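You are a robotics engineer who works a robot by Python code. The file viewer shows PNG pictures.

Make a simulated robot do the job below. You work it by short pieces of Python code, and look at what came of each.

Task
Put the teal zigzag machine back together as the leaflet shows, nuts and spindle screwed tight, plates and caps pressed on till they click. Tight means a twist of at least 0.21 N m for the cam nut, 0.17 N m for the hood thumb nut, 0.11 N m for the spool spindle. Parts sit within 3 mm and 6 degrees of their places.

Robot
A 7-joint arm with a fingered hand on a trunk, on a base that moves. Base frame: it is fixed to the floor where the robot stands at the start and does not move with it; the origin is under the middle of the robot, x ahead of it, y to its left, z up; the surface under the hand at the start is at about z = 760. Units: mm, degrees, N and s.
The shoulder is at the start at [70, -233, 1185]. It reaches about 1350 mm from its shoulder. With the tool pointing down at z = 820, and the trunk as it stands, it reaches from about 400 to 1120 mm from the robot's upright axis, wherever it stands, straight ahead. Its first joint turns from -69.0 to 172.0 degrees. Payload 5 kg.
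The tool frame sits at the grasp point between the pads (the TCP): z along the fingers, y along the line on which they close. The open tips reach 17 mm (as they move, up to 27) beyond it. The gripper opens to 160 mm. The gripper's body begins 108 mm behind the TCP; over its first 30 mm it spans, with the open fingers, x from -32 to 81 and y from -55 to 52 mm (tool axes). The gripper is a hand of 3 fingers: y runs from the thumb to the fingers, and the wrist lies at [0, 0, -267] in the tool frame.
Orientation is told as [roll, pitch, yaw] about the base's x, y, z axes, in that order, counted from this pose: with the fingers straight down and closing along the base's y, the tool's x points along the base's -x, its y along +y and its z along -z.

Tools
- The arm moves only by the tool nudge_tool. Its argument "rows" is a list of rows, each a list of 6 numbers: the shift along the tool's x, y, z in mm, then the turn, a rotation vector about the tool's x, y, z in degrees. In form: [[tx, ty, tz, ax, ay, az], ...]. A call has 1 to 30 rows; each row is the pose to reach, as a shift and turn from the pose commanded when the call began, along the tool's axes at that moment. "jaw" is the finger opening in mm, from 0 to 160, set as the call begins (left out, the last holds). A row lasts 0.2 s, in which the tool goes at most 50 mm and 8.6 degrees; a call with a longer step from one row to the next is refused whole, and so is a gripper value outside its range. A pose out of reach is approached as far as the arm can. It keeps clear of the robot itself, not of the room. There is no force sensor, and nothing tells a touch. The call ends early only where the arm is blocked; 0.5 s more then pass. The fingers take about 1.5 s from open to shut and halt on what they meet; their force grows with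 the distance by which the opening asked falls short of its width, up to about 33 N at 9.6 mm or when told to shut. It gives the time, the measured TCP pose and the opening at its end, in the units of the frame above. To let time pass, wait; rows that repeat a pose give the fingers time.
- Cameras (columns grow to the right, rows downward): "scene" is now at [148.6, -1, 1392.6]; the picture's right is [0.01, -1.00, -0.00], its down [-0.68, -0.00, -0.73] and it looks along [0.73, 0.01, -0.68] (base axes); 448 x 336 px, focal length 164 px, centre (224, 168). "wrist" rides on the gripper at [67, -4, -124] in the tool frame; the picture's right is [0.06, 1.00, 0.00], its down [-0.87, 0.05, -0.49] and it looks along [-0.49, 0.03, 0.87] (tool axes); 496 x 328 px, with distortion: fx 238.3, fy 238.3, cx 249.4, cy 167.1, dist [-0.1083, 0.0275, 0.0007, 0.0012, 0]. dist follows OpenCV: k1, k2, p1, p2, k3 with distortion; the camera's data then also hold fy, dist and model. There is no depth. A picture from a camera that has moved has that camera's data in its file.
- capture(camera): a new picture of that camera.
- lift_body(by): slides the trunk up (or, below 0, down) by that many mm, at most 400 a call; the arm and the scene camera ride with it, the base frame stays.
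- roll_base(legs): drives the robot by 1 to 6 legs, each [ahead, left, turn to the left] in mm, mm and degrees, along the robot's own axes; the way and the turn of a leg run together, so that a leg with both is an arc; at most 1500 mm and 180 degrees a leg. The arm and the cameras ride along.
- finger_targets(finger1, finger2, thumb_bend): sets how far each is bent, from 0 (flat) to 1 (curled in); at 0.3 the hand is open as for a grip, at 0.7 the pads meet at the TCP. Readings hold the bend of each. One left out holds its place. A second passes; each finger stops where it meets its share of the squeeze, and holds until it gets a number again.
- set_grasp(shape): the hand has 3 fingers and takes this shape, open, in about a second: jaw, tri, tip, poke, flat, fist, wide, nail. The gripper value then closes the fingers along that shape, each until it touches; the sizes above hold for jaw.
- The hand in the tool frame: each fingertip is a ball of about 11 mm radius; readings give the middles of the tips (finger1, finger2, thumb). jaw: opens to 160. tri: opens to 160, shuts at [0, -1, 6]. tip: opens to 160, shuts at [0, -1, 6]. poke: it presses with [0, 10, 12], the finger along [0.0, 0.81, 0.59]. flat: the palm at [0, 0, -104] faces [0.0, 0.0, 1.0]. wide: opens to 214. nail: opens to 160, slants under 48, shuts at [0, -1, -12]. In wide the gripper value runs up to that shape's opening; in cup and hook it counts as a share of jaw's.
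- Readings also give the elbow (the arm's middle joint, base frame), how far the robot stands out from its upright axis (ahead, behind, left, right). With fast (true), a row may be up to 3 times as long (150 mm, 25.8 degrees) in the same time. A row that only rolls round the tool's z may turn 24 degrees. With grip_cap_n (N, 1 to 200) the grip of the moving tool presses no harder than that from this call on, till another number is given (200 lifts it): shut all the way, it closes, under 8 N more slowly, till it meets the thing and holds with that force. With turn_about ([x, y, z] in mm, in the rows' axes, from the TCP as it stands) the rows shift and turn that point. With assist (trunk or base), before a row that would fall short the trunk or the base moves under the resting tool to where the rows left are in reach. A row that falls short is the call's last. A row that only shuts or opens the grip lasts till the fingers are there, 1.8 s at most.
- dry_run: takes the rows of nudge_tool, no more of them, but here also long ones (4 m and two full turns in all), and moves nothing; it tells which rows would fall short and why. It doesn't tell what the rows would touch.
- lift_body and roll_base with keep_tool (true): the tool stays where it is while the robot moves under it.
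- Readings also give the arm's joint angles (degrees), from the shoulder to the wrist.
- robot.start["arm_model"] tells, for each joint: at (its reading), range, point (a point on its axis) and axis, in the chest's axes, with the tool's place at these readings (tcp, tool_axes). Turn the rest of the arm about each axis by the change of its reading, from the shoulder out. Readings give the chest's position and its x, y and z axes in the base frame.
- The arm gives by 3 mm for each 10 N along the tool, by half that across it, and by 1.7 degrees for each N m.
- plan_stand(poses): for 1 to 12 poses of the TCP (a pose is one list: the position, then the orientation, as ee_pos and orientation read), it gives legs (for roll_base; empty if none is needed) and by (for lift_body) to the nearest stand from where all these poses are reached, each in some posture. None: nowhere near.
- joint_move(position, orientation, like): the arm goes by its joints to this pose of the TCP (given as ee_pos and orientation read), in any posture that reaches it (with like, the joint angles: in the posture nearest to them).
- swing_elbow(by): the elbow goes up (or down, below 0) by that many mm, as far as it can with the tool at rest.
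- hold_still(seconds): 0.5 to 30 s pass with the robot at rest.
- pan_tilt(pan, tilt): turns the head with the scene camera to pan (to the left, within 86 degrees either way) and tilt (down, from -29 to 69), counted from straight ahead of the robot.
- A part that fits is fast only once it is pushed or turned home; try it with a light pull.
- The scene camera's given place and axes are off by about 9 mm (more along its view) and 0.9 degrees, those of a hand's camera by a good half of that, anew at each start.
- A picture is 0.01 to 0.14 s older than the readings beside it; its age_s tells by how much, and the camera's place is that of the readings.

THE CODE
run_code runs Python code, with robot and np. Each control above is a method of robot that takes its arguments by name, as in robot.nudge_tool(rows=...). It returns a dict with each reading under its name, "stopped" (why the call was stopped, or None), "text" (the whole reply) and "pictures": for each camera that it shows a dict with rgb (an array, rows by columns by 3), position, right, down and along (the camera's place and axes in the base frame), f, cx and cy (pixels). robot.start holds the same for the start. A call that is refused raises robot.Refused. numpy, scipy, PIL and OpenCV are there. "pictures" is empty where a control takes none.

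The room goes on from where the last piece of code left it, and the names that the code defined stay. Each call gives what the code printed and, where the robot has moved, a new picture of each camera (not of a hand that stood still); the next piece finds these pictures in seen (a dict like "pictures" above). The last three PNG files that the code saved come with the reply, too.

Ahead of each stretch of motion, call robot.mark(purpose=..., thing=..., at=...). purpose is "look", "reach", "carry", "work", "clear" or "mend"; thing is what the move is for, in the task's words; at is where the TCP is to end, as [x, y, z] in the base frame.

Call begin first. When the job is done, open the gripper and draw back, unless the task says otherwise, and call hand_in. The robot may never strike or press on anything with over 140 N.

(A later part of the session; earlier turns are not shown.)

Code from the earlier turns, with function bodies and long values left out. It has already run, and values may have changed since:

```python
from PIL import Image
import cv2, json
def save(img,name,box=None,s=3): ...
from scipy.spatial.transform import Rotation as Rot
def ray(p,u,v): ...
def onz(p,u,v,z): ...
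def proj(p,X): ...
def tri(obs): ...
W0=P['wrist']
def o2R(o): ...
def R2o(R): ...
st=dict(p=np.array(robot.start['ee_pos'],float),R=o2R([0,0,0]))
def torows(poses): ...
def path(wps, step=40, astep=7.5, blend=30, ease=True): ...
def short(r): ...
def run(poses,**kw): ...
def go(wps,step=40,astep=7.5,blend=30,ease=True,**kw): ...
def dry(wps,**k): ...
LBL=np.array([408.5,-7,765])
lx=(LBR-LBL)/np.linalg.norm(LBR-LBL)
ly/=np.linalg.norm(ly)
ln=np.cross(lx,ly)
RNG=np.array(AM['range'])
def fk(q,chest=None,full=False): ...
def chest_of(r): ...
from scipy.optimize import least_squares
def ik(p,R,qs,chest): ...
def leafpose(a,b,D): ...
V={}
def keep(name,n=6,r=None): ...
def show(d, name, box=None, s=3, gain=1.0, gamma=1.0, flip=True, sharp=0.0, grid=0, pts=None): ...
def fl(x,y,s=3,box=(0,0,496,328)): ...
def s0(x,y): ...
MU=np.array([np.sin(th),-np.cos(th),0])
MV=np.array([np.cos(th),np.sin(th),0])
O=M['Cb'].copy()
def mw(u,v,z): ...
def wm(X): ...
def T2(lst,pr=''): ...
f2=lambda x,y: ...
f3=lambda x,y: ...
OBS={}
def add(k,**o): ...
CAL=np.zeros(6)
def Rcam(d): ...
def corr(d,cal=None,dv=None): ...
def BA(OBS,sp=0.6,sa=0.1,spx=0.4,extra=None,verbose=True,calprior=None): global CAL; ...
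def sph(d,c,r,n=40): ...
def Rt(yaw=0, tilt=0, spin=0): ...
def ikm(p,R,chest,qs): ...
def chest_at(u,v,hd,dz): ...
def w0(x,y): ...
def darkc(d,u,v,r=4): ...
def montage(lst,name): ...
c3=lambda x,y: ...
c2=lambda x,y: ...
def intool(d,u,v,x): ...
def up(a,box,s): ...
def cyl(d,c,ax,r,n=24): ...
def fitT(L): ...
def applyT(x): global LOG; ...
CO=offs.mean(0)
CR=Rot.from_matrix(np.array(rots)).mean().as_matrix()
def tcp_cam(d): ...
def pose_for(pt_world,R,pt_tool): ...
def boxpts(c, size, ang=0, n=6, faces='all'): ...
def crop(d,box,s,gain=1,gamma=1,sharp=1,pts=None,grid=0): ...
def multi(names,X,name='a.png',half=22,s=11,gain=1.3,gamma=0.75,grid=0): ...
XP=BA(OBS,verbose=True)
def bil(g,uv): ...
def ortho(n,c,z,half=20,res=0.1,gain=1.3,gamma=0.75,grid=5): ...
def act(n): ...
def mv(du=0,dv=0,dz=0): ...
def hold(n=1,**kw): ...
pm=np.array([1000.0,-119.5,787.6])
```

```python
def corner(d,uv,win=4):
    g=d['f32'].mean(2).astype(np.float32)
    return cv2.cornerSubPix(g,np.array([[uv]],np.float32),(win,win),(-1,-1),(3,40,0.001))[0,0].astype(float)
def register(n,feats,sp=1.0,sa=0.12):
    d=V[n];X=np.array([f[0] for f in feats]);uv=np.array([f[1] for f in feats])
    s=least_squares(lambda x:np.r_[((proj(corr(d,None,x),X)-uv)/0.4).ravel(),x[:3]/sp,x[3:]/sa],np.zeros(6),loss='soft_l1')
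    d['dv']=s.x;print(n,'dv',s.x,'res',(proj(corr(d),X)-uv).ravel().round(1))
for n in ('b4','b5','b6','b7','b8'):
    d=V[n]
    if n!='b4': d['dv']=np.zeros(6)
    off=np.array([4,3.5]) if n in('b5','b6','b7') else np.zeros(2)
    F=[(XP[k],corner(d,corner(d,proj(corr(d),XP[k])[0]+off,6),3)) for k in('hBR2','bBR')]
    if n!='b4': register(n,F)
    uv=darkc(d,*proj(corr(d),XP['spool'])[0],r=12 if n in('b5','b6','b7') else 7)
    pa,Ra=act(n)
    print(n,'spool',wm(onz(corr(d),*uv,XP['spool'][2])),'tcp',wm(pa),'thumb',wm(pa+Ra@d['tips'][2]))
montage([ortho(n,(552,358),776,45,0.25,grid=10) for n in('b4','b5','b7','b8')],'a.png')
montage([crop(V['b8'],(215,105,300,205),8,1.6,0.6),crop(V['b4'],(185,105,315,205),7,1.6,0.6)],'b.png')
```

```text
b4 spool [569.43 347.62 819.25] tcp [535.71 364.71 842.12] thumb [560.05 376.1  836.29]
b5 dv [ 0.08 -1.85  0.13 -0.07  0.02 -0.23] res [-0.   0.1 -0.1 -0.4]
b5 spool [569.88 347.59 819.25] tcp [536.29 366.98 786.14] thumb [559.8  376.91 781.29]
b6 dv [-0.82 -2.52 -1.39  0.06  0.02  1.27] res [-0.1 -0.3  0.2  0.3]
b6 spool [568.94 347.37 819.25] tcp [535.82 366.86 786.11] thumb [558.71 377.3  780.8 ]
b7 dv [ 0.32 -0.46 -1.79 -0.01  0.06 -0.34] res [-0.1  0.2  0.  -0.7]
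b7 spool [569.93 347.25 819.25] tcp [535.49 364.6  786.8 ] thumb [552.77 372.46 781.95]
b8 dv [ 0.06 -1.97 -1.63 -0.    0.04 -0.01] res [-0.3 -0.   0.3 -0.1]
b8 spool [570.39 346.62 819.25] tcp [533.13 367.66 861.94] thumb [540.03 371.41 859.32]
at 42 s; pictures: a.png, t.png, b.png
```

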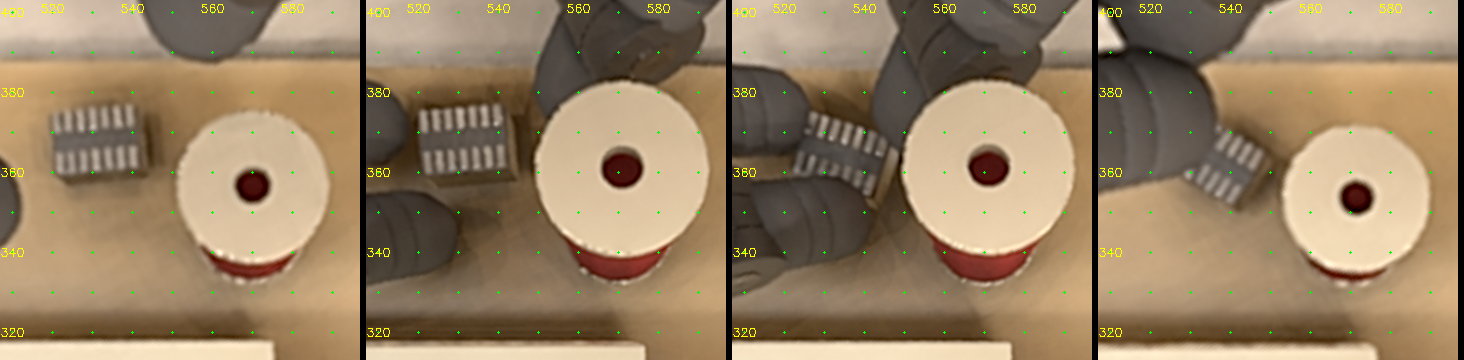

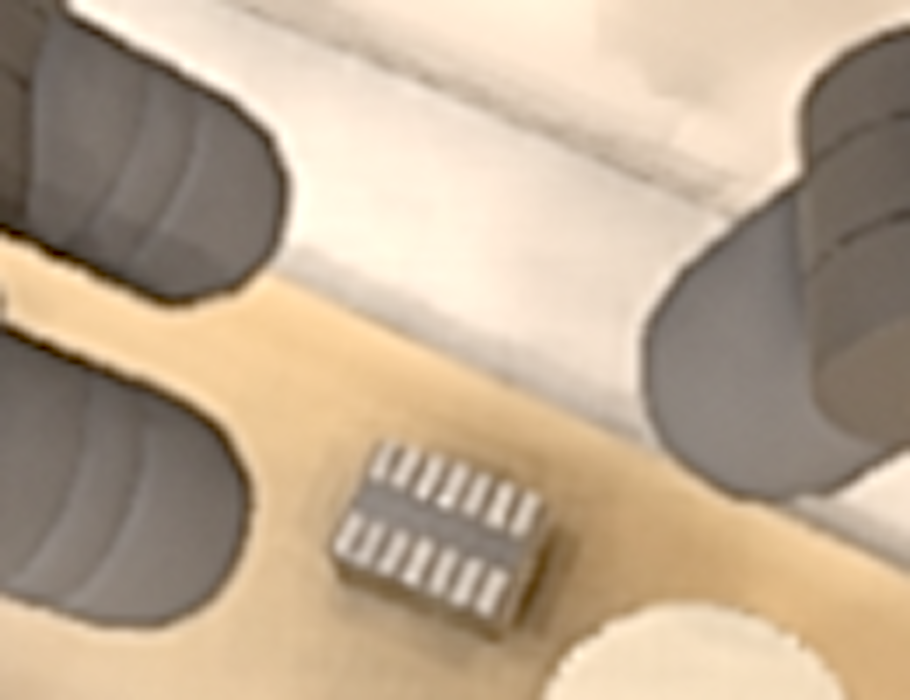

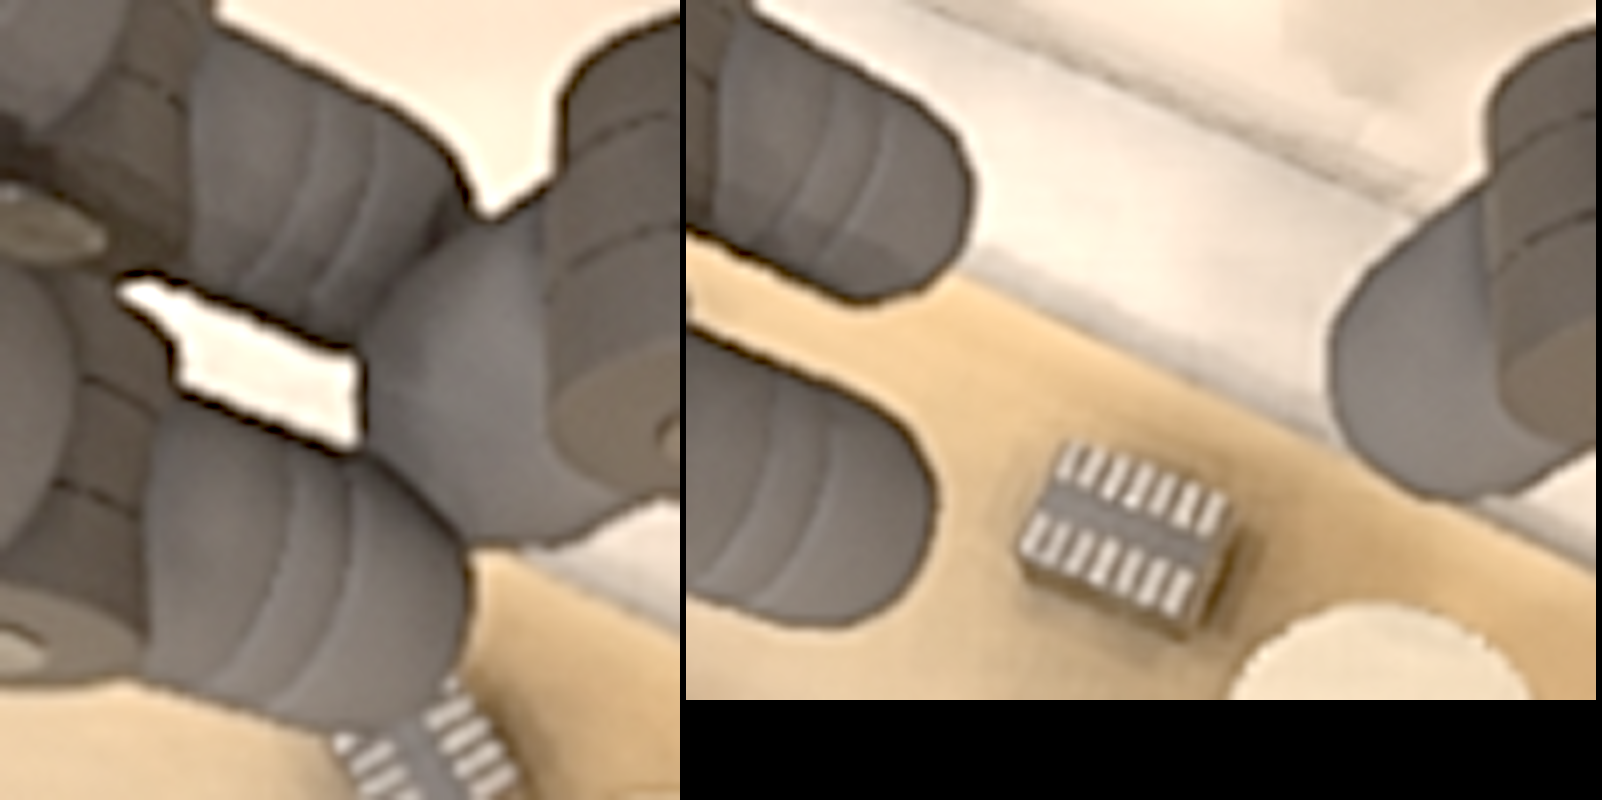

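```python
def tooldir(d):
    # camera in the tool frame for a given cal
    return None
def camtool(cal):
    pos=CO+CR@cal[:3];Rn=CR@Rot.from_rotvec(cal[3:],degrees=True).as_matrix()
    e={k:W0[k] for k in('f','cx','cy','fy','dist')};e.update(position=pos,right=Rn[:,0],down=Rn[:,1],along=Rn[:,2]);return e
def edge_arc(d,c,r,a0,a1,n=14,rng=7):
    ct=camtool(CAL);uv0=proj(ct,c)[0];rp=np.linalg.norm(sph(ct,np.array(c,float),r)-uv0,axis=1).mean()
    out=[]
    for a in np.radians(np.linspace(a0,a1,n)):
        e=np.array([np.cos(a),np.sin(a)]);s=np.arange(-rng,rng,0.1)+rp
        pr=bil(cv2.GaussianBlur(d['f32'],(0,0),0.5),uv0+s[:,None]*e)
        g=np.linalg.norm(pr[6:]-pr[:-6],axis=1);k=np.argmax(g);w_=np.clip(g-0.6*g[k],0,None)*(abs(np.arange(len(g))-k)<15)
        out.append(uv0+(w_@s[3:-3]/w_.sum())*e)
    return np.array(out)
TO=np.array([[15,90.2,6.3],[-15,90.2,6.3],[0,-91.7,4.9]])
T4=np.array([[14.9,26.4,6.0],[-14.9,26.4,6.0],[0.1,-26.3,4.8]])
T8=np.array([[15,4.2,5.0],[-15,4.2,5.0],[-0.2,-7.9,3.4]])
# angles in raw image coords (x right, y down)
ARC=[('m3',TO[0],0,170,290),('m3',TO[1],0,165,285),('m3',TO[2],1,-95,10),('b4',T4[0],0,125,255),('b4',T4[1],0,120,255),('b4',T4[2],1,-85,50)]
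EP=[(n,c,k,edge_arc(V[n],c,9.5,a0,a1)) for n,c,k,a0,a1 in ARC]
def tipres(cal,rs,off=np.zeros((2,3))):
    ct=camtool(cal);out=[]
    for n,c,k,E in EP:
        for uv in E:
            o,dd=ray(ct,*uv);out.append(np.linalg.norm(np.cross(c+off[k]-o,dd))-rs[k])
    return np.array(out)
s=least_squares(lambda x:tipres(np.r_[x[:3],CAL[3:]],x[3:]),[0,0,0,9.4,10.3],loss='soft_l1',f_scale=0.3);print(s.x,CAL);print(s.fun.reshape(len(EP),-1).round(1))
ct=camtool(np.r_[s.x[:3],CAL[3:]])
L=[]
for n,bx_ in (('m3',(355,112,425,200)),('m3',(75,118,130,175)),('b4',(180,105,320,205))):
    pts=np.vstack([sph(ct,c,s.x[3+k]) for m,c,k,E in EP if m==n]);L.append(crop(V[n],bx_,6,1.5,0.6,0.5,pts))
montage(L,'a.png')
```

```text
[ 0.57  1.42  2.92  9.95 11.64] [-1.5   2.09  4.47 -0.34  0.08  0.43]
[[-0.1 -0.1 -0.1 -0.   0.   0.   0.1  0.1  0.2  0.2  0.1  0.1  0.  -0. ]
 [-0.  -0.2 -0.1 -0.1 -0.2 -0.3 -0.2 -0.2 -0.2 -0.1 -0.1 -0.  -0.2  4.9]
 [-0.   0.1  0.2  0.1  0.3  0.3  0.4  0.5  0.6  0.6  0.6  0.6  0.4  0.4]
 [ 0.  -0.  -0.  -0.2  0.1  0.1 -0.   0.   0.1  0.3  0.3  0.2  0.2 -0. ]
 [ 0.6  0.3  0.2  0.2  0.1  0.1 -0.  -0.1 -0.1 -0.2 -0.  -0.3 -0.3 -0.1]
 [-0.1 -0.2 -0.4 -0.4 -0.3 -0.3 -0.4 -0.4 -0.3 -0.4 -0.2 -0.1 -0.3 -0.3]]
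at 42 s; pictures: t.png, a.png
```

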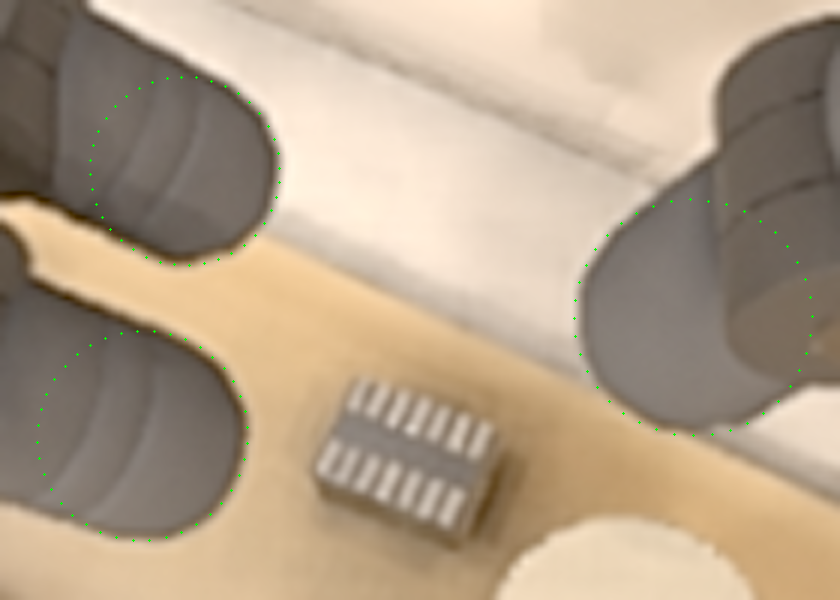

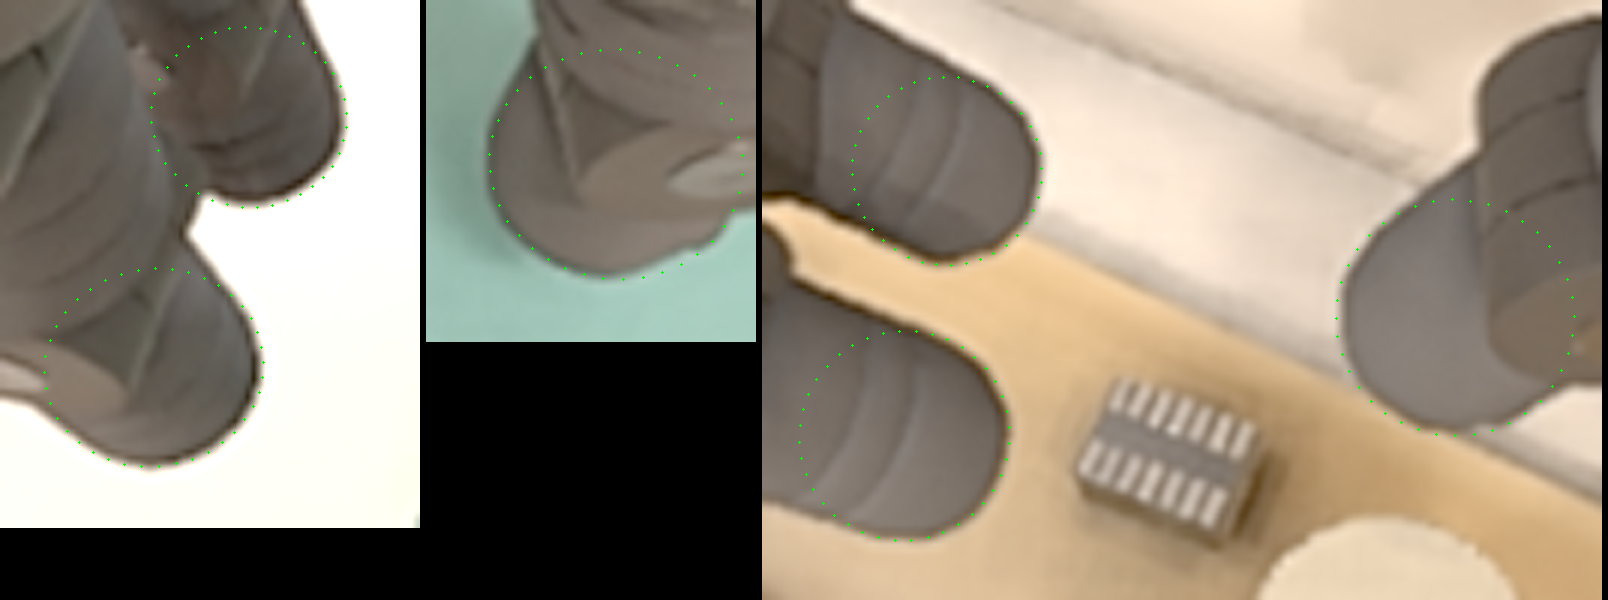

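```python
RS=np.array([10.1,11.8])
EP=[(n,c,k,E[:-1] if i==1 else E) for i,(n,c,k,E) in enumerate(EP)]
ERAY=[]
for n,c,k,E in EP:
    K_=np.array([[W0['f'],0,W0['cx']],[0,W0['fy'],W0['cy']],[0,0,1]])
    xy=cv2.undistortPointsIter(E[:,None,:],K_,np.array(W0['dist']),None,None,(3,50,1e-9))[:,0];dd=np.c_[xy,np.ones(len(xy))];ERAY.append((c,k,dd/np.linalg.norm(dd,axis=1)[:,None]))
def tipx(cal,X=None):
    pos=CO+CR@cal[:3];Rn=CR@Rot.from_rotvec(cal[3:],degrees=True).as_matrix()
    return np.concatenate([np.linalg.norm(np.cross(c-pos,dd@Rn.T),axis=1)-RS[k] for c,k,dd in ERAY])/1.0
def extra(cal,X):
    bz=np.array([X[k][2] for k in('bFL','bFR','bBL','bBR')]);cz=np.array([X[k][2] for k in('wFL','wFR','wBL','wBR','nBL','nBR','bedFL','bedFR')]);gz=np.array([X[k][2] for k in('gFL','gFR','gBL','gBR')])
    return np.r_[tipx(cal),(bz-bz.mean())/0.2,(cz-cz.mean())/0.3,(gz-gz.mean())/0.3]
for n in ('b4','b5','b7','b8'):
    d=V[n]
    for k,kk in (('hBR2','hBR2'),('bBR','bBR')): OBS[kk][n]=tuple(corner(d,proj(corr(d),XP[k])[0],3))
    if n in('b5',): OBS['spool'][n]=darkc(d,*proj(corr(d),XP['spool'])[0],r=12)
for k in ('hBR2','bBR'): OBS[k]['b3']=tuple(corner(V['b3'],OBS[k]['b3'],3))
for k in ('dogFL','dogFR','dogFLb','dogFRb','dogBL','dogBR'): OBS.pop(k)
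XP=BA(OBS,sp=0.9,sa=0.12,extra=extra)
for k in 'bFL bBR spool hBR2 hoodL2 washer wFL wBR nBL pin Cb Ct gFL npBL red hook sFL fL lBL'.split(): print(k,wm(XP[k]))
for z in (776,779,782): montage([ortho(n,(532,369),z,18,0.1) for n in('b2','b3','b4','b5')],'z%d.png'%z)
```

```text
cal [ 0.94  1.75  3.1  -0.17 -0.05  0.37] +- [0.32 0.34 0.47 0.11 0.09 0.07] cost 93.23707485427262
LA [ 0.57  0.2  -0.19  0.02 -0.01  0.01]
LB [-0.57 -0.2   0.19 -0.01  0.02  0.03]
W0 [ 0.46 -0.3   0.06 -0.05 -0.07  0.06]
b1 [-0.49 -0.7  -0.75 -0.03  0.04 -0.02]
b2 [-0.19  0.36  0.51  0.01  0.03  0.01]
b3 [ 0.48  0.16 -1.35 -0.03 -0.06  0.02]
b4 [ 0.15  0.95  0.95  0.03 -0.04  0.02]
b5 [-0.15 -0.74  0.96 -0.07 -0.01 -0.06]
b7 [ 0.15  0.6  -0.82 -0.01  0.08 -0.18]
b8 [-0.07 -0.54 -0.42  0.01  0.02  0.04]
m0 [-0.27  0.18  0.54  0.16 -0.05  0.07]
m1 [ 0.01  0.58  0.21  0.04  0.01 -0.  ]
m2 [-0.06 -0.13  0.19 -0.08  0.01  0.04]
m3 [-0.02 -0.43 -0.09 -0.02  0.   -0.03]
bFL [253.49  80.18 765.03]
bBR [683.72 390.89 765.02]
spool [567.34 345.66 821.07]
hBR2 [571.16 315.39 821.27]
hoodL2 [433.61 277.49 822.17]
washer [654.  299.4 768.5]
wFL [-140.49  -91.08  821.79]
wBR [-56.86 -19.95 821.87]
nBL [-127.32   25.08  821.86]
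pin [-98.7  -54.75 799.03]
Cb [  1.76   3.11 955.48]
Ct [   1.75    3.41 1001.14]
gFL [-61.36 -30.63 955.2 ]
npBL [494.57 139.18 778.15]
red [295.89 192.61 781.22]
hook [283.07 114.5  777.58]
sFL [-109.93  -16.01  813.41]
fL [-107.55   -8.17  837.2 ]
lBL [-120.57   19.25  819.85]
at 42 s; pictures: z776.png, z779.png, z782.png
```

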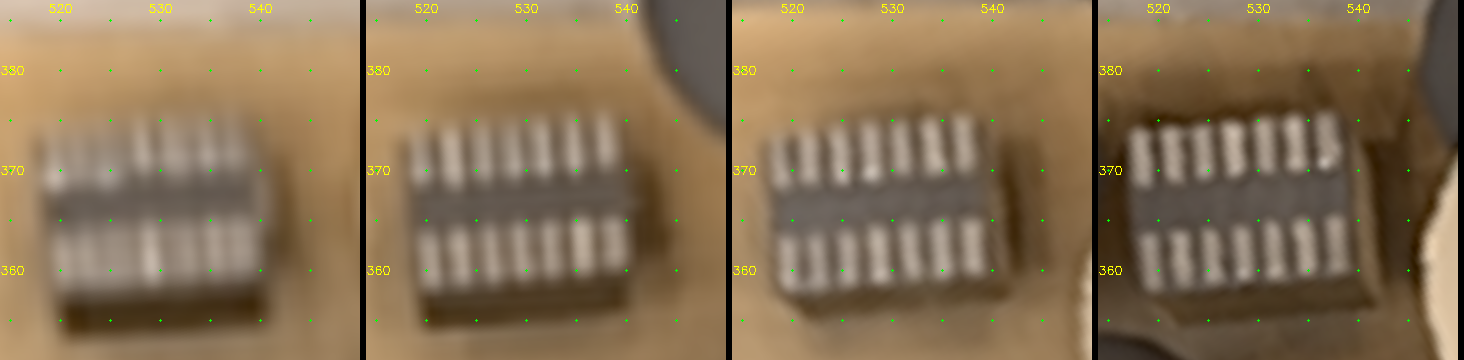

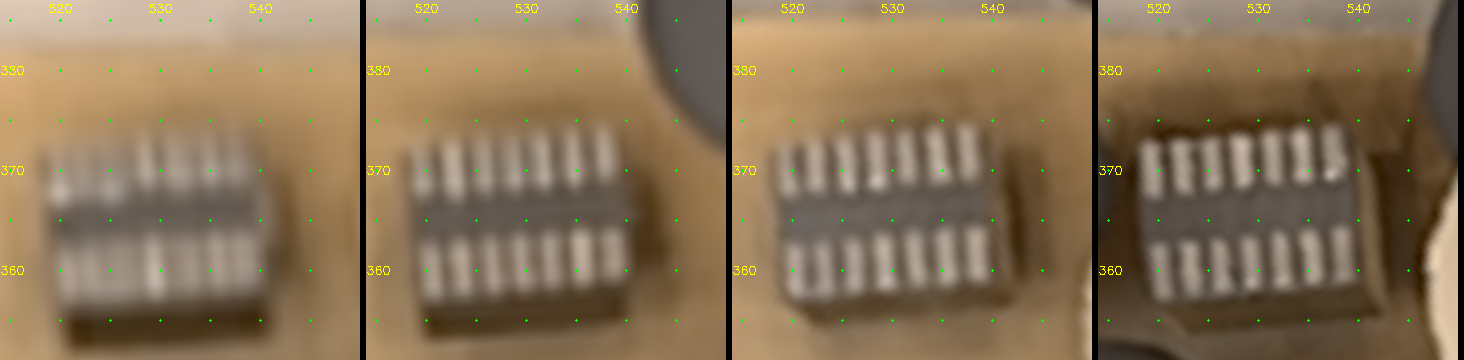

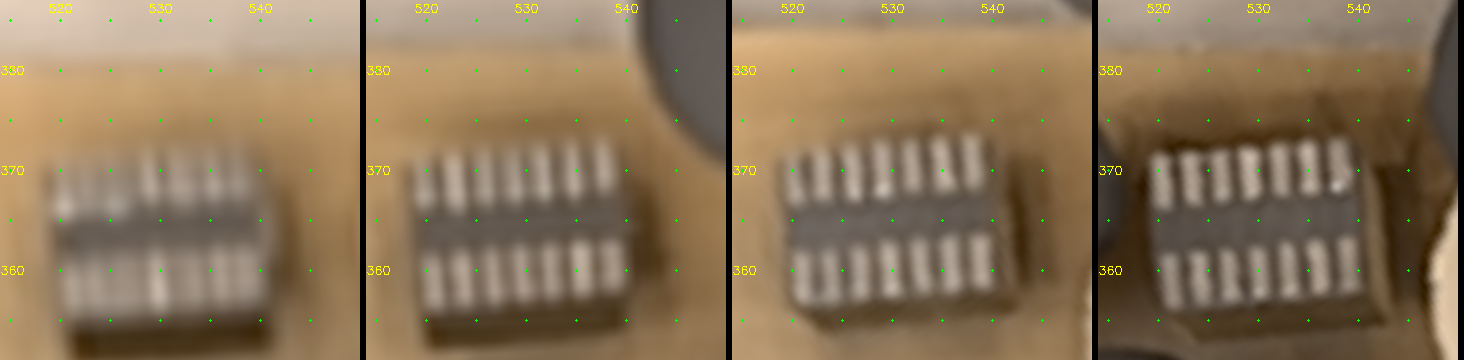

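```python
def ikall(p,R,chest,seeds):
    mid=RNG.mean(1);hw=(RNG[:,1]-RNG[:,0])/2;out=[]
    for q in seeds:
        def f(q):
            a,b=fk(q,chest);return np.r_[a-p,200*Rot.from_matrix(b@R.T).as_rotvec(),0.3*((q-mid)/hw)**7]
        s=least_squares(f,np.clip(np.array(q,float),RNG[:,0]+1,RNG[:,1]-1),bounds=(RNG[:,0],RNG[:,1]),max_nfev=50)
        out.append((s.x.round(),round(np.linalg.norm(s.fun[:6]),1)))
    return out
seeds=[[80,-15,-120,100,-75,-45,130],[40,0,-90,105,-25,-100,30]]
for c in ((172,-573,0,100),(172,-573,0,200),(172,-573,15,100),(80,-573,10,100),(0,-560,10,100),(0,-560,10,200),(-50,-540,0,150)):
    ch=chest_at(*c);print(c)
    print('   dog',ikall(mw(-100,0,836),Rt(0,50,-21),ch,seeds))
    print('   hook',ikall(mw(-100,-54,835),Rt(0,25,0),ch,seeds[:1]),' far',ikall(mw(535,372,785),Rt(0,0,25),ch,[[80,10,-120,50,-60,20,20]]))
    print('   washer',ikall(mw(654,300,770),Rt(0,0,0),ch,[[80,10,-120,50,-60,20,20]]))
```

```text
(172, -573, 0, 100)
   dog [(array([  88.,  -23., -111.,  108.,  -84.,  -51.,  140.]), np.float64(41.9)), (array([  48.,   -8.,  -96.,  110.,   -4., -106.,   21.]), np.float64(0.0))]
   hook [(array([  89.,  -23., -104.,  106.,  -84.,  -27.,  116.]), np.float64(13.3))]  far [(array([  90.,   10., -116.,   46.,  -70.,   18.,    1.]), np.float64(0.0))]
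   washer [(array([  91.,   23., -118.,   60.,  -67.,   14.,   25.]), np.float64(0.0))]
(172, -573, 0, 200)
   dog [(array([  75.,  -23., -117.,  100.,  -84.,  -62.,  135.]), np.float64(32.2)), (array([  48.,   -7., -102.,  103.,  -12.,  -99.,   36.]), np.float64(0.0))]
   hook [(array([  78.,  -23., -110.,  100.,  -84.,  -37.,  111.]), np.float64(8.7))]  far [(array([  82.,    6., -118.,   37.,  -66.,   17.,   -2.]), np.float64(0.0))]
   washer [(array([  83.,   21., -116.,   52.,  -64.,   11.,   22.]), np.float64(0.0))]
(172, -573, 15, 100)
   dog [(array([ 101.,  -23., -122.,  112.,  -84.,  -37.,  163.]), np.float64(24.1)), (array([  50.,    3.,  -92.,  115.,   -0., -112.,   24.]), np.float64(0.0))]
   hook [(array([ 103.,  -19., -115.,  112.,  -74.,  -18.,  132.]), np.float64(0.0))]  far [(array([  93.,   33., -118.,   64.,  -67.,   14.,    9.]), np.float64(0.0))]
   washer [(array([  92.,   46., -117.,   73.,  -67.,    9.,   29.]), np.float64(0.0))]
(80, -573, 10, 100)
   dog [(array([ 103.,  -23., -125.,  119.,  -84.,  -41.,  167.]), np.float64(17.9)), (array([  50.,    9.,  -94.,  122.,   -1., -109.,   23.]), np.float64(0.0))]
   hook [(array([ 105.,  -15., -117.,  120.,  -72.,  -22.,  131.]), np.float64(0.0))]  far [(array([  92.,   29., -119.,   55.,  -68.,   17.,   -0.]), np.float64(0.0))]
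   washer [(array([  91.,   41., -117.,   62.,  -67.,   13.,   19.]), np.float64(0.0))]
(0, -560, 10, 100)
   dog [(array([ 105.,  -22., -130.,  127.,  -84.,  -42.,  172.]), np.float64(17.8)), (array([  49.,   18.,  -93.,  129.,   -5., -108.,   26.]), np.float64(0.0))]
   hook [(array([ 107.,  -11., -121.,  129.,  -70.,  -26.,  133.]), np.float64(0.0))]  far [(array([  91.,   33., -119.,   52.,  -68.,   18.,   -7.]), np.float64(0.0))]
   washer [(array([  91.,   43., -117.,   56.,  -67.,   15.,   11.]), np.float64(0.0))]
(0, -560, 10, 200)
   dog [(array([  94.,  -23., -138.,  119.,  -84.,  -50.,  172.]), np.float64(16.6)), (array([  48.,   18.,  -97.,  122.,  -22., -102.,   47.]), np.float64(0.0))]
   hook [(array([  94.,  -11., -126.,  122.,  -71.,  -35.,  130.]), np.float64(0.0))]  far [(array([  83.,   29., -116.,   43.,  -64.,   17.,  -10.]), np.float64(0.0))]
   washer [(array([  82.,   40., -115.,   49.,  -63.,   14.,    9.]), np.float64(0.0))]
(-50, -540, 0, 150)
   dog [(array([  98.,  -23., -132.,  126.,  -84.,  -53.,  167.]), np.float64(19.2)), (array([  44.,   16.,  -92.,  127.,  -28., -101.,   40.]), np.float64(0.0))]
   hook [(array([  99.,  -13., -122.,  128.,  -72.,  -34.,  126.]), np.float64(0.0))]  far [(array([  85.,   17., -120.,   33.,  -68.,   23.,  -17.]), np.float64(0.0))]
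   washer [(array([  85.,   28., -118.,   39.,  -66.,   20.,    2.]), np.float64(0.0))]
at 42 s; pictures: none, as the robot has not moved
```

```python
def boxd(P,lo,hi):
    lo=np.array(lo,float);hi=np.array(hi,float);return np.linalg.norm(np.maximum(np.maximum(lo-P,P-hi),0),axis=-1)
def W2M(X): X=np.atleast_2d(X);return np.c_[(X-O)@MU,(X-O)@MV,X[:,2]]
def armclear(pts):
    seg=np.vstack([np.linspace(pts[1],pts[3],15),np.linspace(pts[3],pts[5],15)])
    L=np.c_[(seg-LBL)@lx,(seg-LBL)@ly,(seg-LBL)@ln]
    dl=boxd(L,(0,0,-5),(420,300,0)).min();m=W2M(seg)
    dm=min(boxd(m,(-135,-60,760),(215,50,1020)).min(),boxd(m,(-175,-105,760),(196,80,822)).min())
    return round(dl),round(dm)
def ikz(p,R,chest,qs,q1):
    def f(x):
        a,b=fk(np.r_[q1,x],chest);return np.r_[a-p,200*Rot.from_matrix(b@R.T).as_rotvec()]
    s=least_squares(f,np.clip(np.array(qs[1:],float),RNG[1:,0]+1,RNG[1:,1]-1),bounds=(RNG[1:,0],RNG[1:,1]),max_nfev=30)
    return np.r_[q1,s.x],np.linalg.norm(s.fun)
for c in ((172,-573,0,100),(172,-573,0,200),(172,-573,0,300),(80,-600,10,200),(0,-620,10,200)):
    ch=chest_at(*c);print(c);q=seeds[1]
    for q1 in (40,48,55,62,70):
        q,e=ikz(mw(-100,0,836),Rt(0,50,-21),ch,q,q1);pts=fk(q,ch,True)[2]
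        print('   ',q.round(),round(e,1),pts[3].round(),armclear(pts))
```

```text
(172, -573, 0, 100)
    [  40.   -8.  -86.  109.  -29. -108.   35.] 0.0 [ 428. -115.  867.] (60, 131)
    [  48.   -8.  -96.  110.   -4. -106.   21.] 0.0 [ 479. -120.  916.] (45, 102)
    [  55.   -9. -104.  109.   19. -107.    9.] 0.0 [ 516. -107.  966.] (38, 77)
    [  62.  -13. -113.  108.   42. -109.   -2.] 0.0 [ 542.  -76. 1021.] (40, 54)
    [  70.  -18. -122.  106.   65. -113.  -13.] 0.0 [ 557.  -27. 1090.] (73, 54)
(172, -573, 0, 200)
    [  40.   -8.  -91.  101.  -49. -102.   59.] 0.0 [ 426. -117.  965.] (114, 134)
    [  48.   -7. -103.  103.  -11.  -99.   35.] 0.0 [ 478. -128. 1012.] (99, 105)
    [  55.  -10. -115.  102.   30. -100.    8.] 0.0 [ 511. -101. 1061.] (92, 82)
    [  62.  -18. -127.   99.   68. -105.  -15.] 0.0 [ 526.  -34. 1120.] (112, 84)
    [  70.  -23. -136.  100.   84. -110.  -18.] 19.8 [ 538.   11. 1189.] (160, 107)
(172, -573, 0, 300)
    [ 40. -14. -96.  86. -84. -98. 100.] 5.1 [ 414.  -62. 1074.] (169, 137)
    [  48.  -16. -105.   87.  -84.  -90.  110.] 5.8 [ 460.  -47. 1125.] (157, 119)
    [  55.  -19. -112.   87.  -84.  -82.  120.] 11.1 [ 490.  -20. 1177.] (168, 114)
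    [  62.  -23. -120.   88.  -84.  -73.  129.] 12.1 [ 508.   18. 1235.] (203, 116)
    [  70.  -23. -124.   93.  -71.  -66.  126.] 28.8 [ 538.   16. 1295.] (227, 113)
(80, -600, 10, 200)
    [  40.    9.  -83.  112.  -44. -102.   55.] 0.0 [ 430. -120.  961.] (110, 133)
    [  48.   10.  -95.  113.  -17. -100.   40.] 0.0 [ 481. -125. 1011.] (95, 103)
    [  55.    9. -106.  113.   10. -100.   25.] 0.0 [ 518. -108. 1058.] (87, 79)
    [  62.    5. -118.  112.   38. -101.    9.] 0.0 [ 546.  -66. 1109.] (97, 74)
    [  70.   -3. -131.  110.   69. -106.   -6.] 0.0 [ 561.   13. 1174.] (141, 90)
(0, -620, 10, 200)
    [ 40.  17. -80. 116. -51. -98.  59.] 0.0 [ 397. -123.  972.] (142, 144)
    [ 48.  19. -92. 118. -24. -96.  44.] 0.0 [ 445. -134. 1023.] (132, 126)
    [  55.   18. -104.  118.    2.  -96.   30.] 0.0 [ 482. -124. 1068.] (125, 105)
    [  62.   15. -116.  117.   30.  -96.   13.] 0.0 [ 514.  -89. 1115.] (123, 94)
    [  70.    7. -130.  116.   64. -100.   -4.] 0.0 [ 541.  -12. 1174.] (144, 98)
at 42 s; pictures: none, as the robot has not moved
```

```python
Rg2=Rt(0,0,27);PF1=np.array([7.5,0,5.0])
robot.mark(purpose='mend',thing='feed dog',at=list(map(float,pose_for(mw(535,362,779),Rg2,PF1)[0])))
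r=robot.lift_body(by=-100,keep_tool=True);print(short(r),r['joint angles'])
go([pose_for(mw(535,362,835),Rg2,PF1)],step=10,jaw=28);print(st['r']['fingertips'],st['r']['joint angles'])
keep('b9',12)
def regk(n,keys,win=3,**kw):
    d=V[n];d['dv']=np.zeros(6);F=[]
    for k in keys:
        uv=proj(corr(d),XP[k])[0]
        F.append((XP[k],darkc(d,*uv,r=7) if k in('spool','hoodL2','washer') else corner(d,corner(d,uv,6),win)))
    register(n,F,**kw)
regk('b9',['hBR2','bBR','spool'])
pa,Ra=act('b9');print(pa-st['p'],wm(pa+Ra@PF1))
Image.fromarray(ortho('b9',(536,362),777.5,30,0.07)).save('a.png')
```

```text
t=44.3 pos=[999.4, -116.0, 863.2] ori=[1.4, 2.7, 39.3] w=0.3 stop=None [90.6, 6.6, -124.3, 45.1, -67.4, 25.1, 3.4]
t=46.2 pos=[1001.9, -115.8, 839.6] ori=[0.1, -0.3, 41.0] w=29.1 stop=None err [ 0.9  -0.07 -0.4 ] [ 0.27 -0.16 -0.3 ]
[[15.0, 25.1, 6.1], [-14.4, 23.8, 5.6], [-0.5, -27.2, 5.2]] [89.6, 8.8, -123.0, 48.7, -63.3, 20.6, 4.1]
b9 dv [ 0.69  0.21 -0.09  0.01  0.04 -0.18] res [ 0.   0.1  0.1 -2.1 -0.1  0.4]
[ 0.81 -0.64 -0.35] [535.75 362.61 834.62]
at 46 s; pictures: scene, wrist, a.png
```

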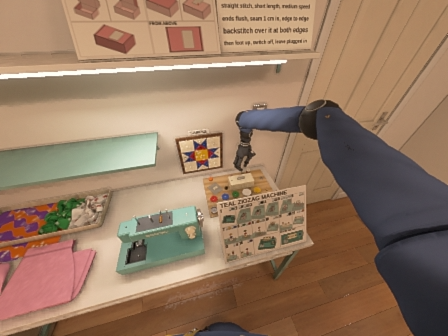

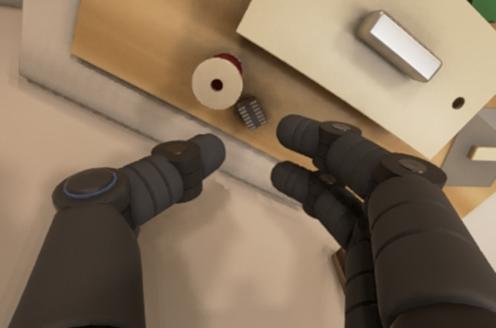

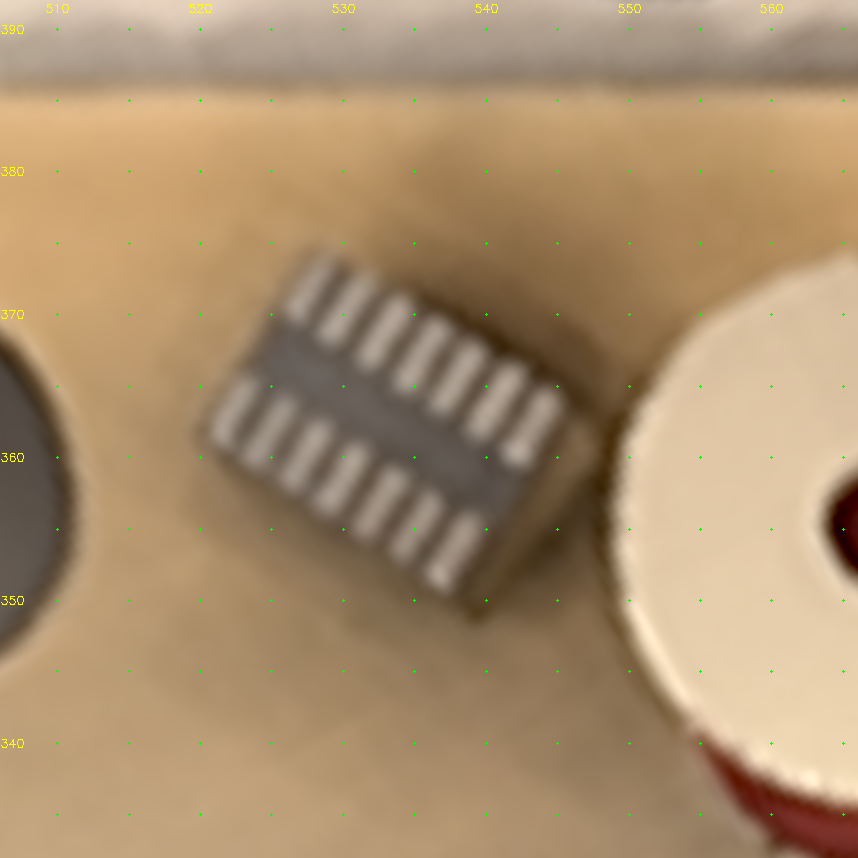

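```python
Rg2=Rt(0,0,32);PD=np.array([7.9,-0.4,0])
p,_=pose_for(mw(533,362.4,785.3),Rg2,PD);p=p-np.array([0.8,-0.6,0])
go([(p+[0,0,40],Rg2),(p+[0,0,5],Rg2),(p,Rg2)],step=12,blend=3,jaw=24);print(st['r']['fingertips'],st['r']['joint angles'])
keep('b10',10);regk('b10',['hBR2','bBR'])
pa,Ra=act('b10');print(pa-st['p'],wm(pa+Ra@PD),[wm(pa+Ra@t) for t in V['b10']['tips']])
show(V['b10'],'a.png',(150,80,370,220),6,sharp=0.7,gamma=0.7,gain=1.3)
Image.fromarray(ortho('b10',(533,362),778,30,0.08)).save('b.png')
```

```text
t=47.9 pos=[1000.8, -111.4, 786.1] ori=[0.3, 0.0, 46.1] w=24.7 stop=None err [1.17 0.66 0.8 ] [ 0.21  0.22 -0.2 ]
[[15.5, 22.3, 5.8], [-14.6, 22.0, 6.5], [0.1, -23.9, 5.2]] [85.9, 6.4, -125.2, 43.9, -60.6, 21.5, -1.6]
b10 dv [-0.43 -0.57 -1.58 -0.02  0.08 -0.37] res [-0.   0.1  0.1 -0.4]
[ 1.21 -0.12  0.72] [532.59 362.88 786.04] [array([517.23, 344.5 , 780.32]), array([501.71, 370.29, 779.56]), array([548.51, 381.82, 780.75])]
at 48 s; pictures: scene, wrist, a.png, b.png
```

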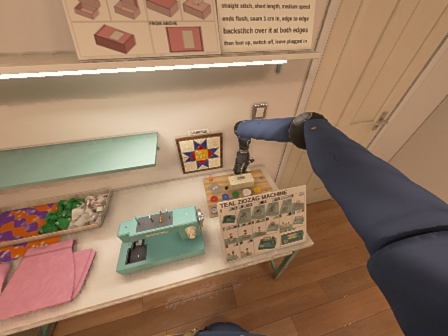

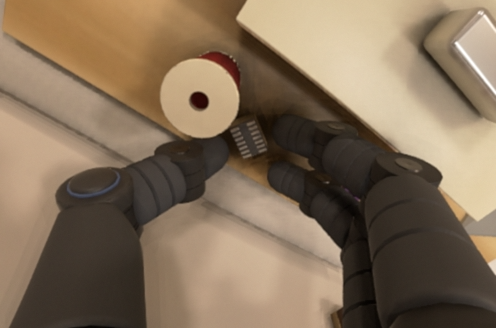

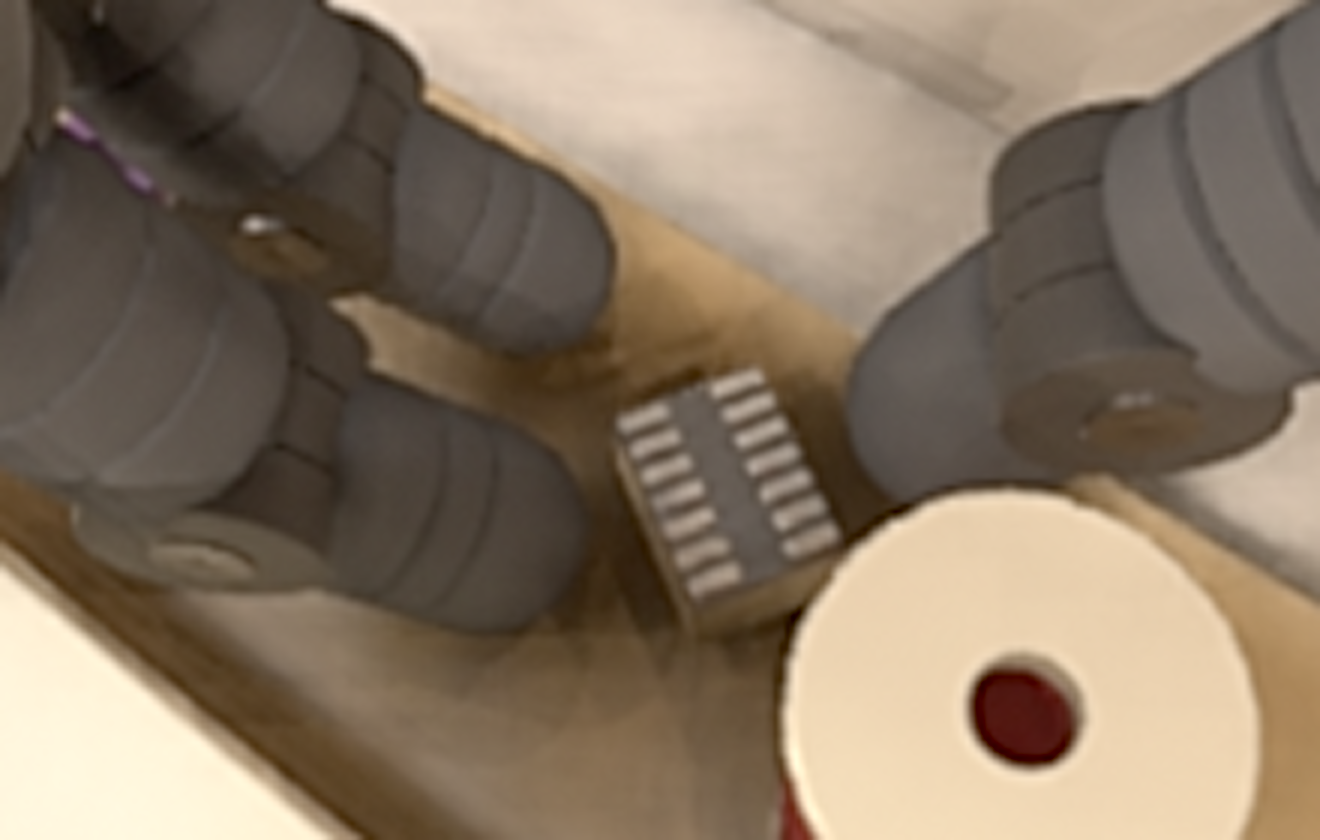

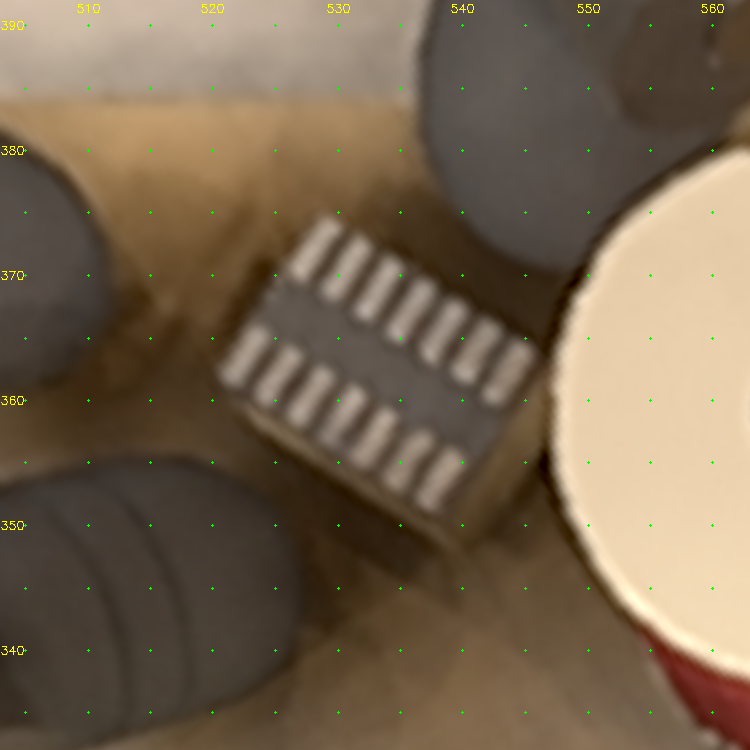

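```python
def fingers(**k):
    r=robot.finger_targets(**k);st['r']=r;print(short(r),r['bend'],r['fingertips']);return r
fingers(finger1=0.76,thumb_bend=0.75)
keep('b11',6)
robot.mark(purpose='carry',thing='feed dog',at=list(map(float,mw(-20,-70,840))))
go([(st['p']+mv(-1,1,16),None)],step=6);print(st['r']['fingertips'],st['r']['bend'])
keep('b12',6)
montage([crop(V[n],(190,100,310,200),6,1.3,0.7) for n in('b11','b12')],'a.png')
```

```text
t=49.1 pos=[1000.7, -111.7, 786.1] ori=[0.3, 0.0, 46.1] w=19.6 stop=None [0.66, 0.64, 0.68] [[15.7, 19.0, 4.9], [-14.9, 23.1, 5.6], [-1.1, -11.9, 2.9]]
t=50.3 pos=[1000.7, -111.5, 800.4] ori=[0.2, 0.1, 46.1] w=19.6 stop=None err [ 0.35 -0.66 -0.9 ] [ 0.07  0.21 -0.2 ]
[[15.7, 19.0, 4.9], [-14.9, 23.1, 5.6], [-1.1, -11.9, 2.9]] [0.66, 0.64, 0.68]
at 50 s; pictures: scene, wrist, t.png, a.png
```

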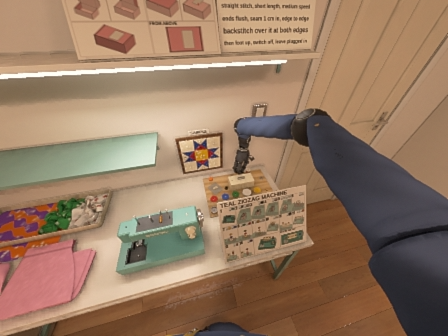

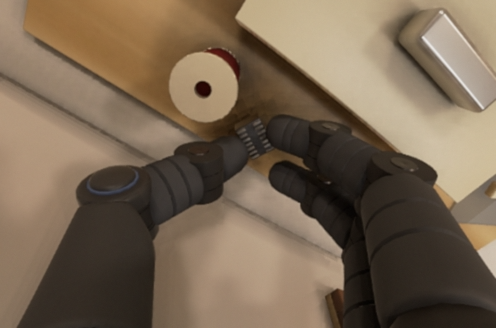

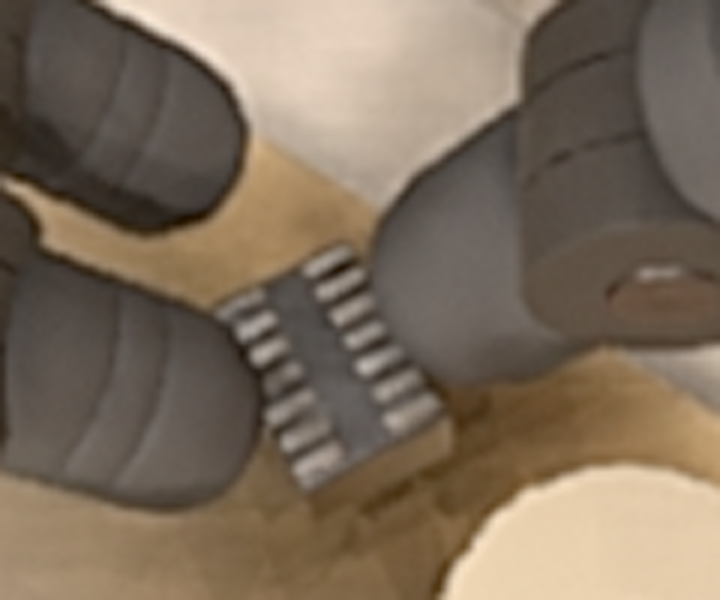

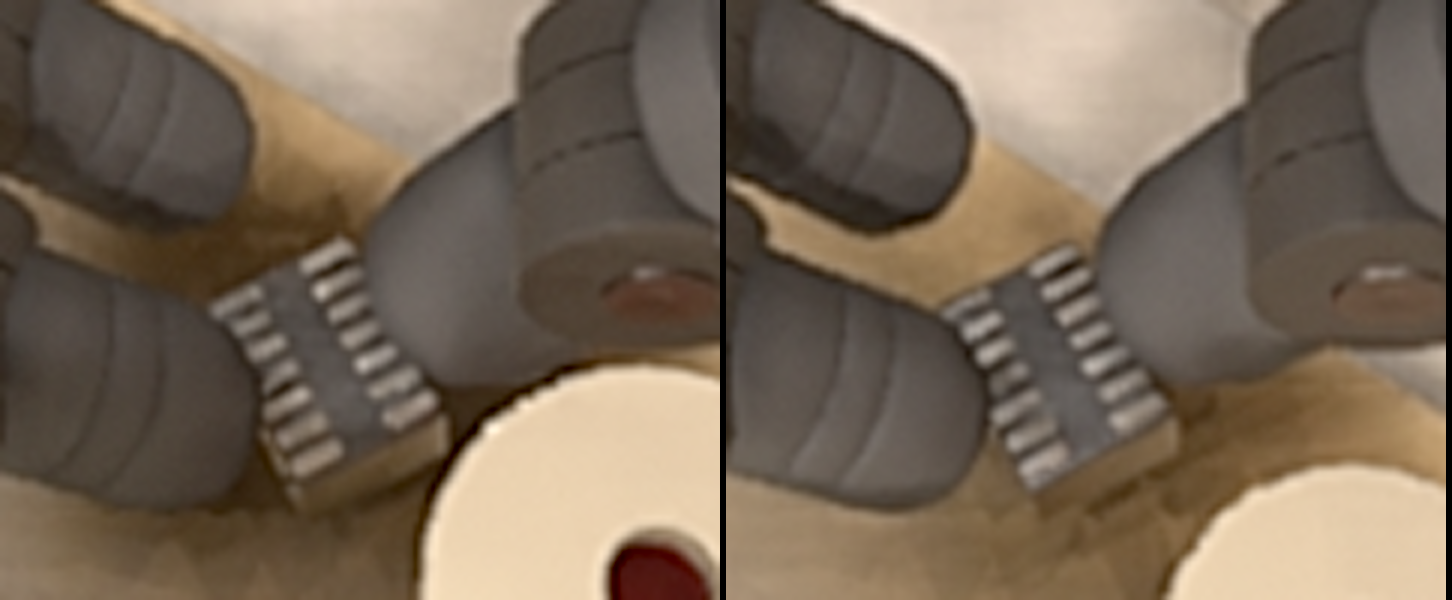

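```python
def onv(n,uv,v):
    o,d=ray(corr(V[n]),*uv);t=(v-(o-O)@MV)/(d@MV);return wm(o+t*d)
def rayinfo(n,uv):
    o,d=ray(corr(V[n]),*uv);o=wm(o);d=np.array([d@MU,d@MV,d[2]]);return o,d
print('armtop dot',T2([('m1',fl(466,397)),('m2',fl(716,215))]))
X,e=tri([(corr(V['m1']),*fl(466,397)),(corr(V['m2']),*fl(716,215))]);print('arm face dot',wm(X),e)
X,e=tri([(corr(V['m1']),*fl(643,402)),(corr(V['m2']),*fl(963,225))]);print('Z letter',wm(X),e)
for lab,n,uv in (('head',"m3",fl(760,225)),('head','m2',fl(660,320)),('arm','m3',fl(1000,152)),('arm','m2',fl(850,305)),('arm','m1',fl(700,450))):
    print(lab,n,[onv(n,uv,v) for v in ((-28,-20) if lab=='head' else (-39,-31))])
print('head left',onv('m3',fl(612,100),-22),onv('m3',fl(936,165),-22),'arm left',onv('m3',fl(846,80),-33))
print('clamp',onv('m3',fl(830,250),3),onv('m3',fl(778,250),3),'needle tip',onv('m3',fl(776,316),3),onv('m3',fl(776,316),8),'foot back',wm(onz(corr(V['m3']),*fl(776,288),837.2)))
montage([ortho(n,(-99,0),812.5,(26,30),0.11,1.5,0.8) for n in('m1','m2','m3')],'a.png')
montage([ortho(n,(-99,-30),821.9,(50,70),0.2,1.5,0.7,grid=10) for n in('m1','m2','m3')],'b.png')
```

```text
[-81.   -47.35 939.47] [0.6 0.6]
armtop dot [446.55 375.13 939.47]
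arm face dot [-81.87 -43.83 938.55] [0.057132331594694906, 0.057132331594845674]
Z letter [-26.95 -41.12 936.45] [0.3177980563398909, 0.3177980563400368]
head m3 [array([-104.14,  -28.  ,  884.59]), array([-104.25,  -20.  ,  880.53])]
head m2 [array([-100.63,  -28.  ,  886.58]), array([-102.35,  -20.  ,  877.72])]
arm m3 [array([-60.83, -39.  , 907.14]), array([-58.31, -31.  , 904.11])]
arm m2 [array([-48.51, -39.  , 907.52]), array([-47.18, -31.  , 899.21])]
arm m1 [array([-10.55, -39.  , 906.05]), array([-11.75, -31.  , 893.22])]
head left [-134.72  -22.    907.63] [-68.08 -22.   897.1 ] arm left [-89.65 -33.   916.17]
clamp [-85.75   3.   862.61] [-99.51   3.   861.89] needle tip [-98.99   3.   841.06] [-98.89   8.   837.72] foot back [-99.11  24.21 837.2 ]
at 50 s; pictures: a.png, b.png
```

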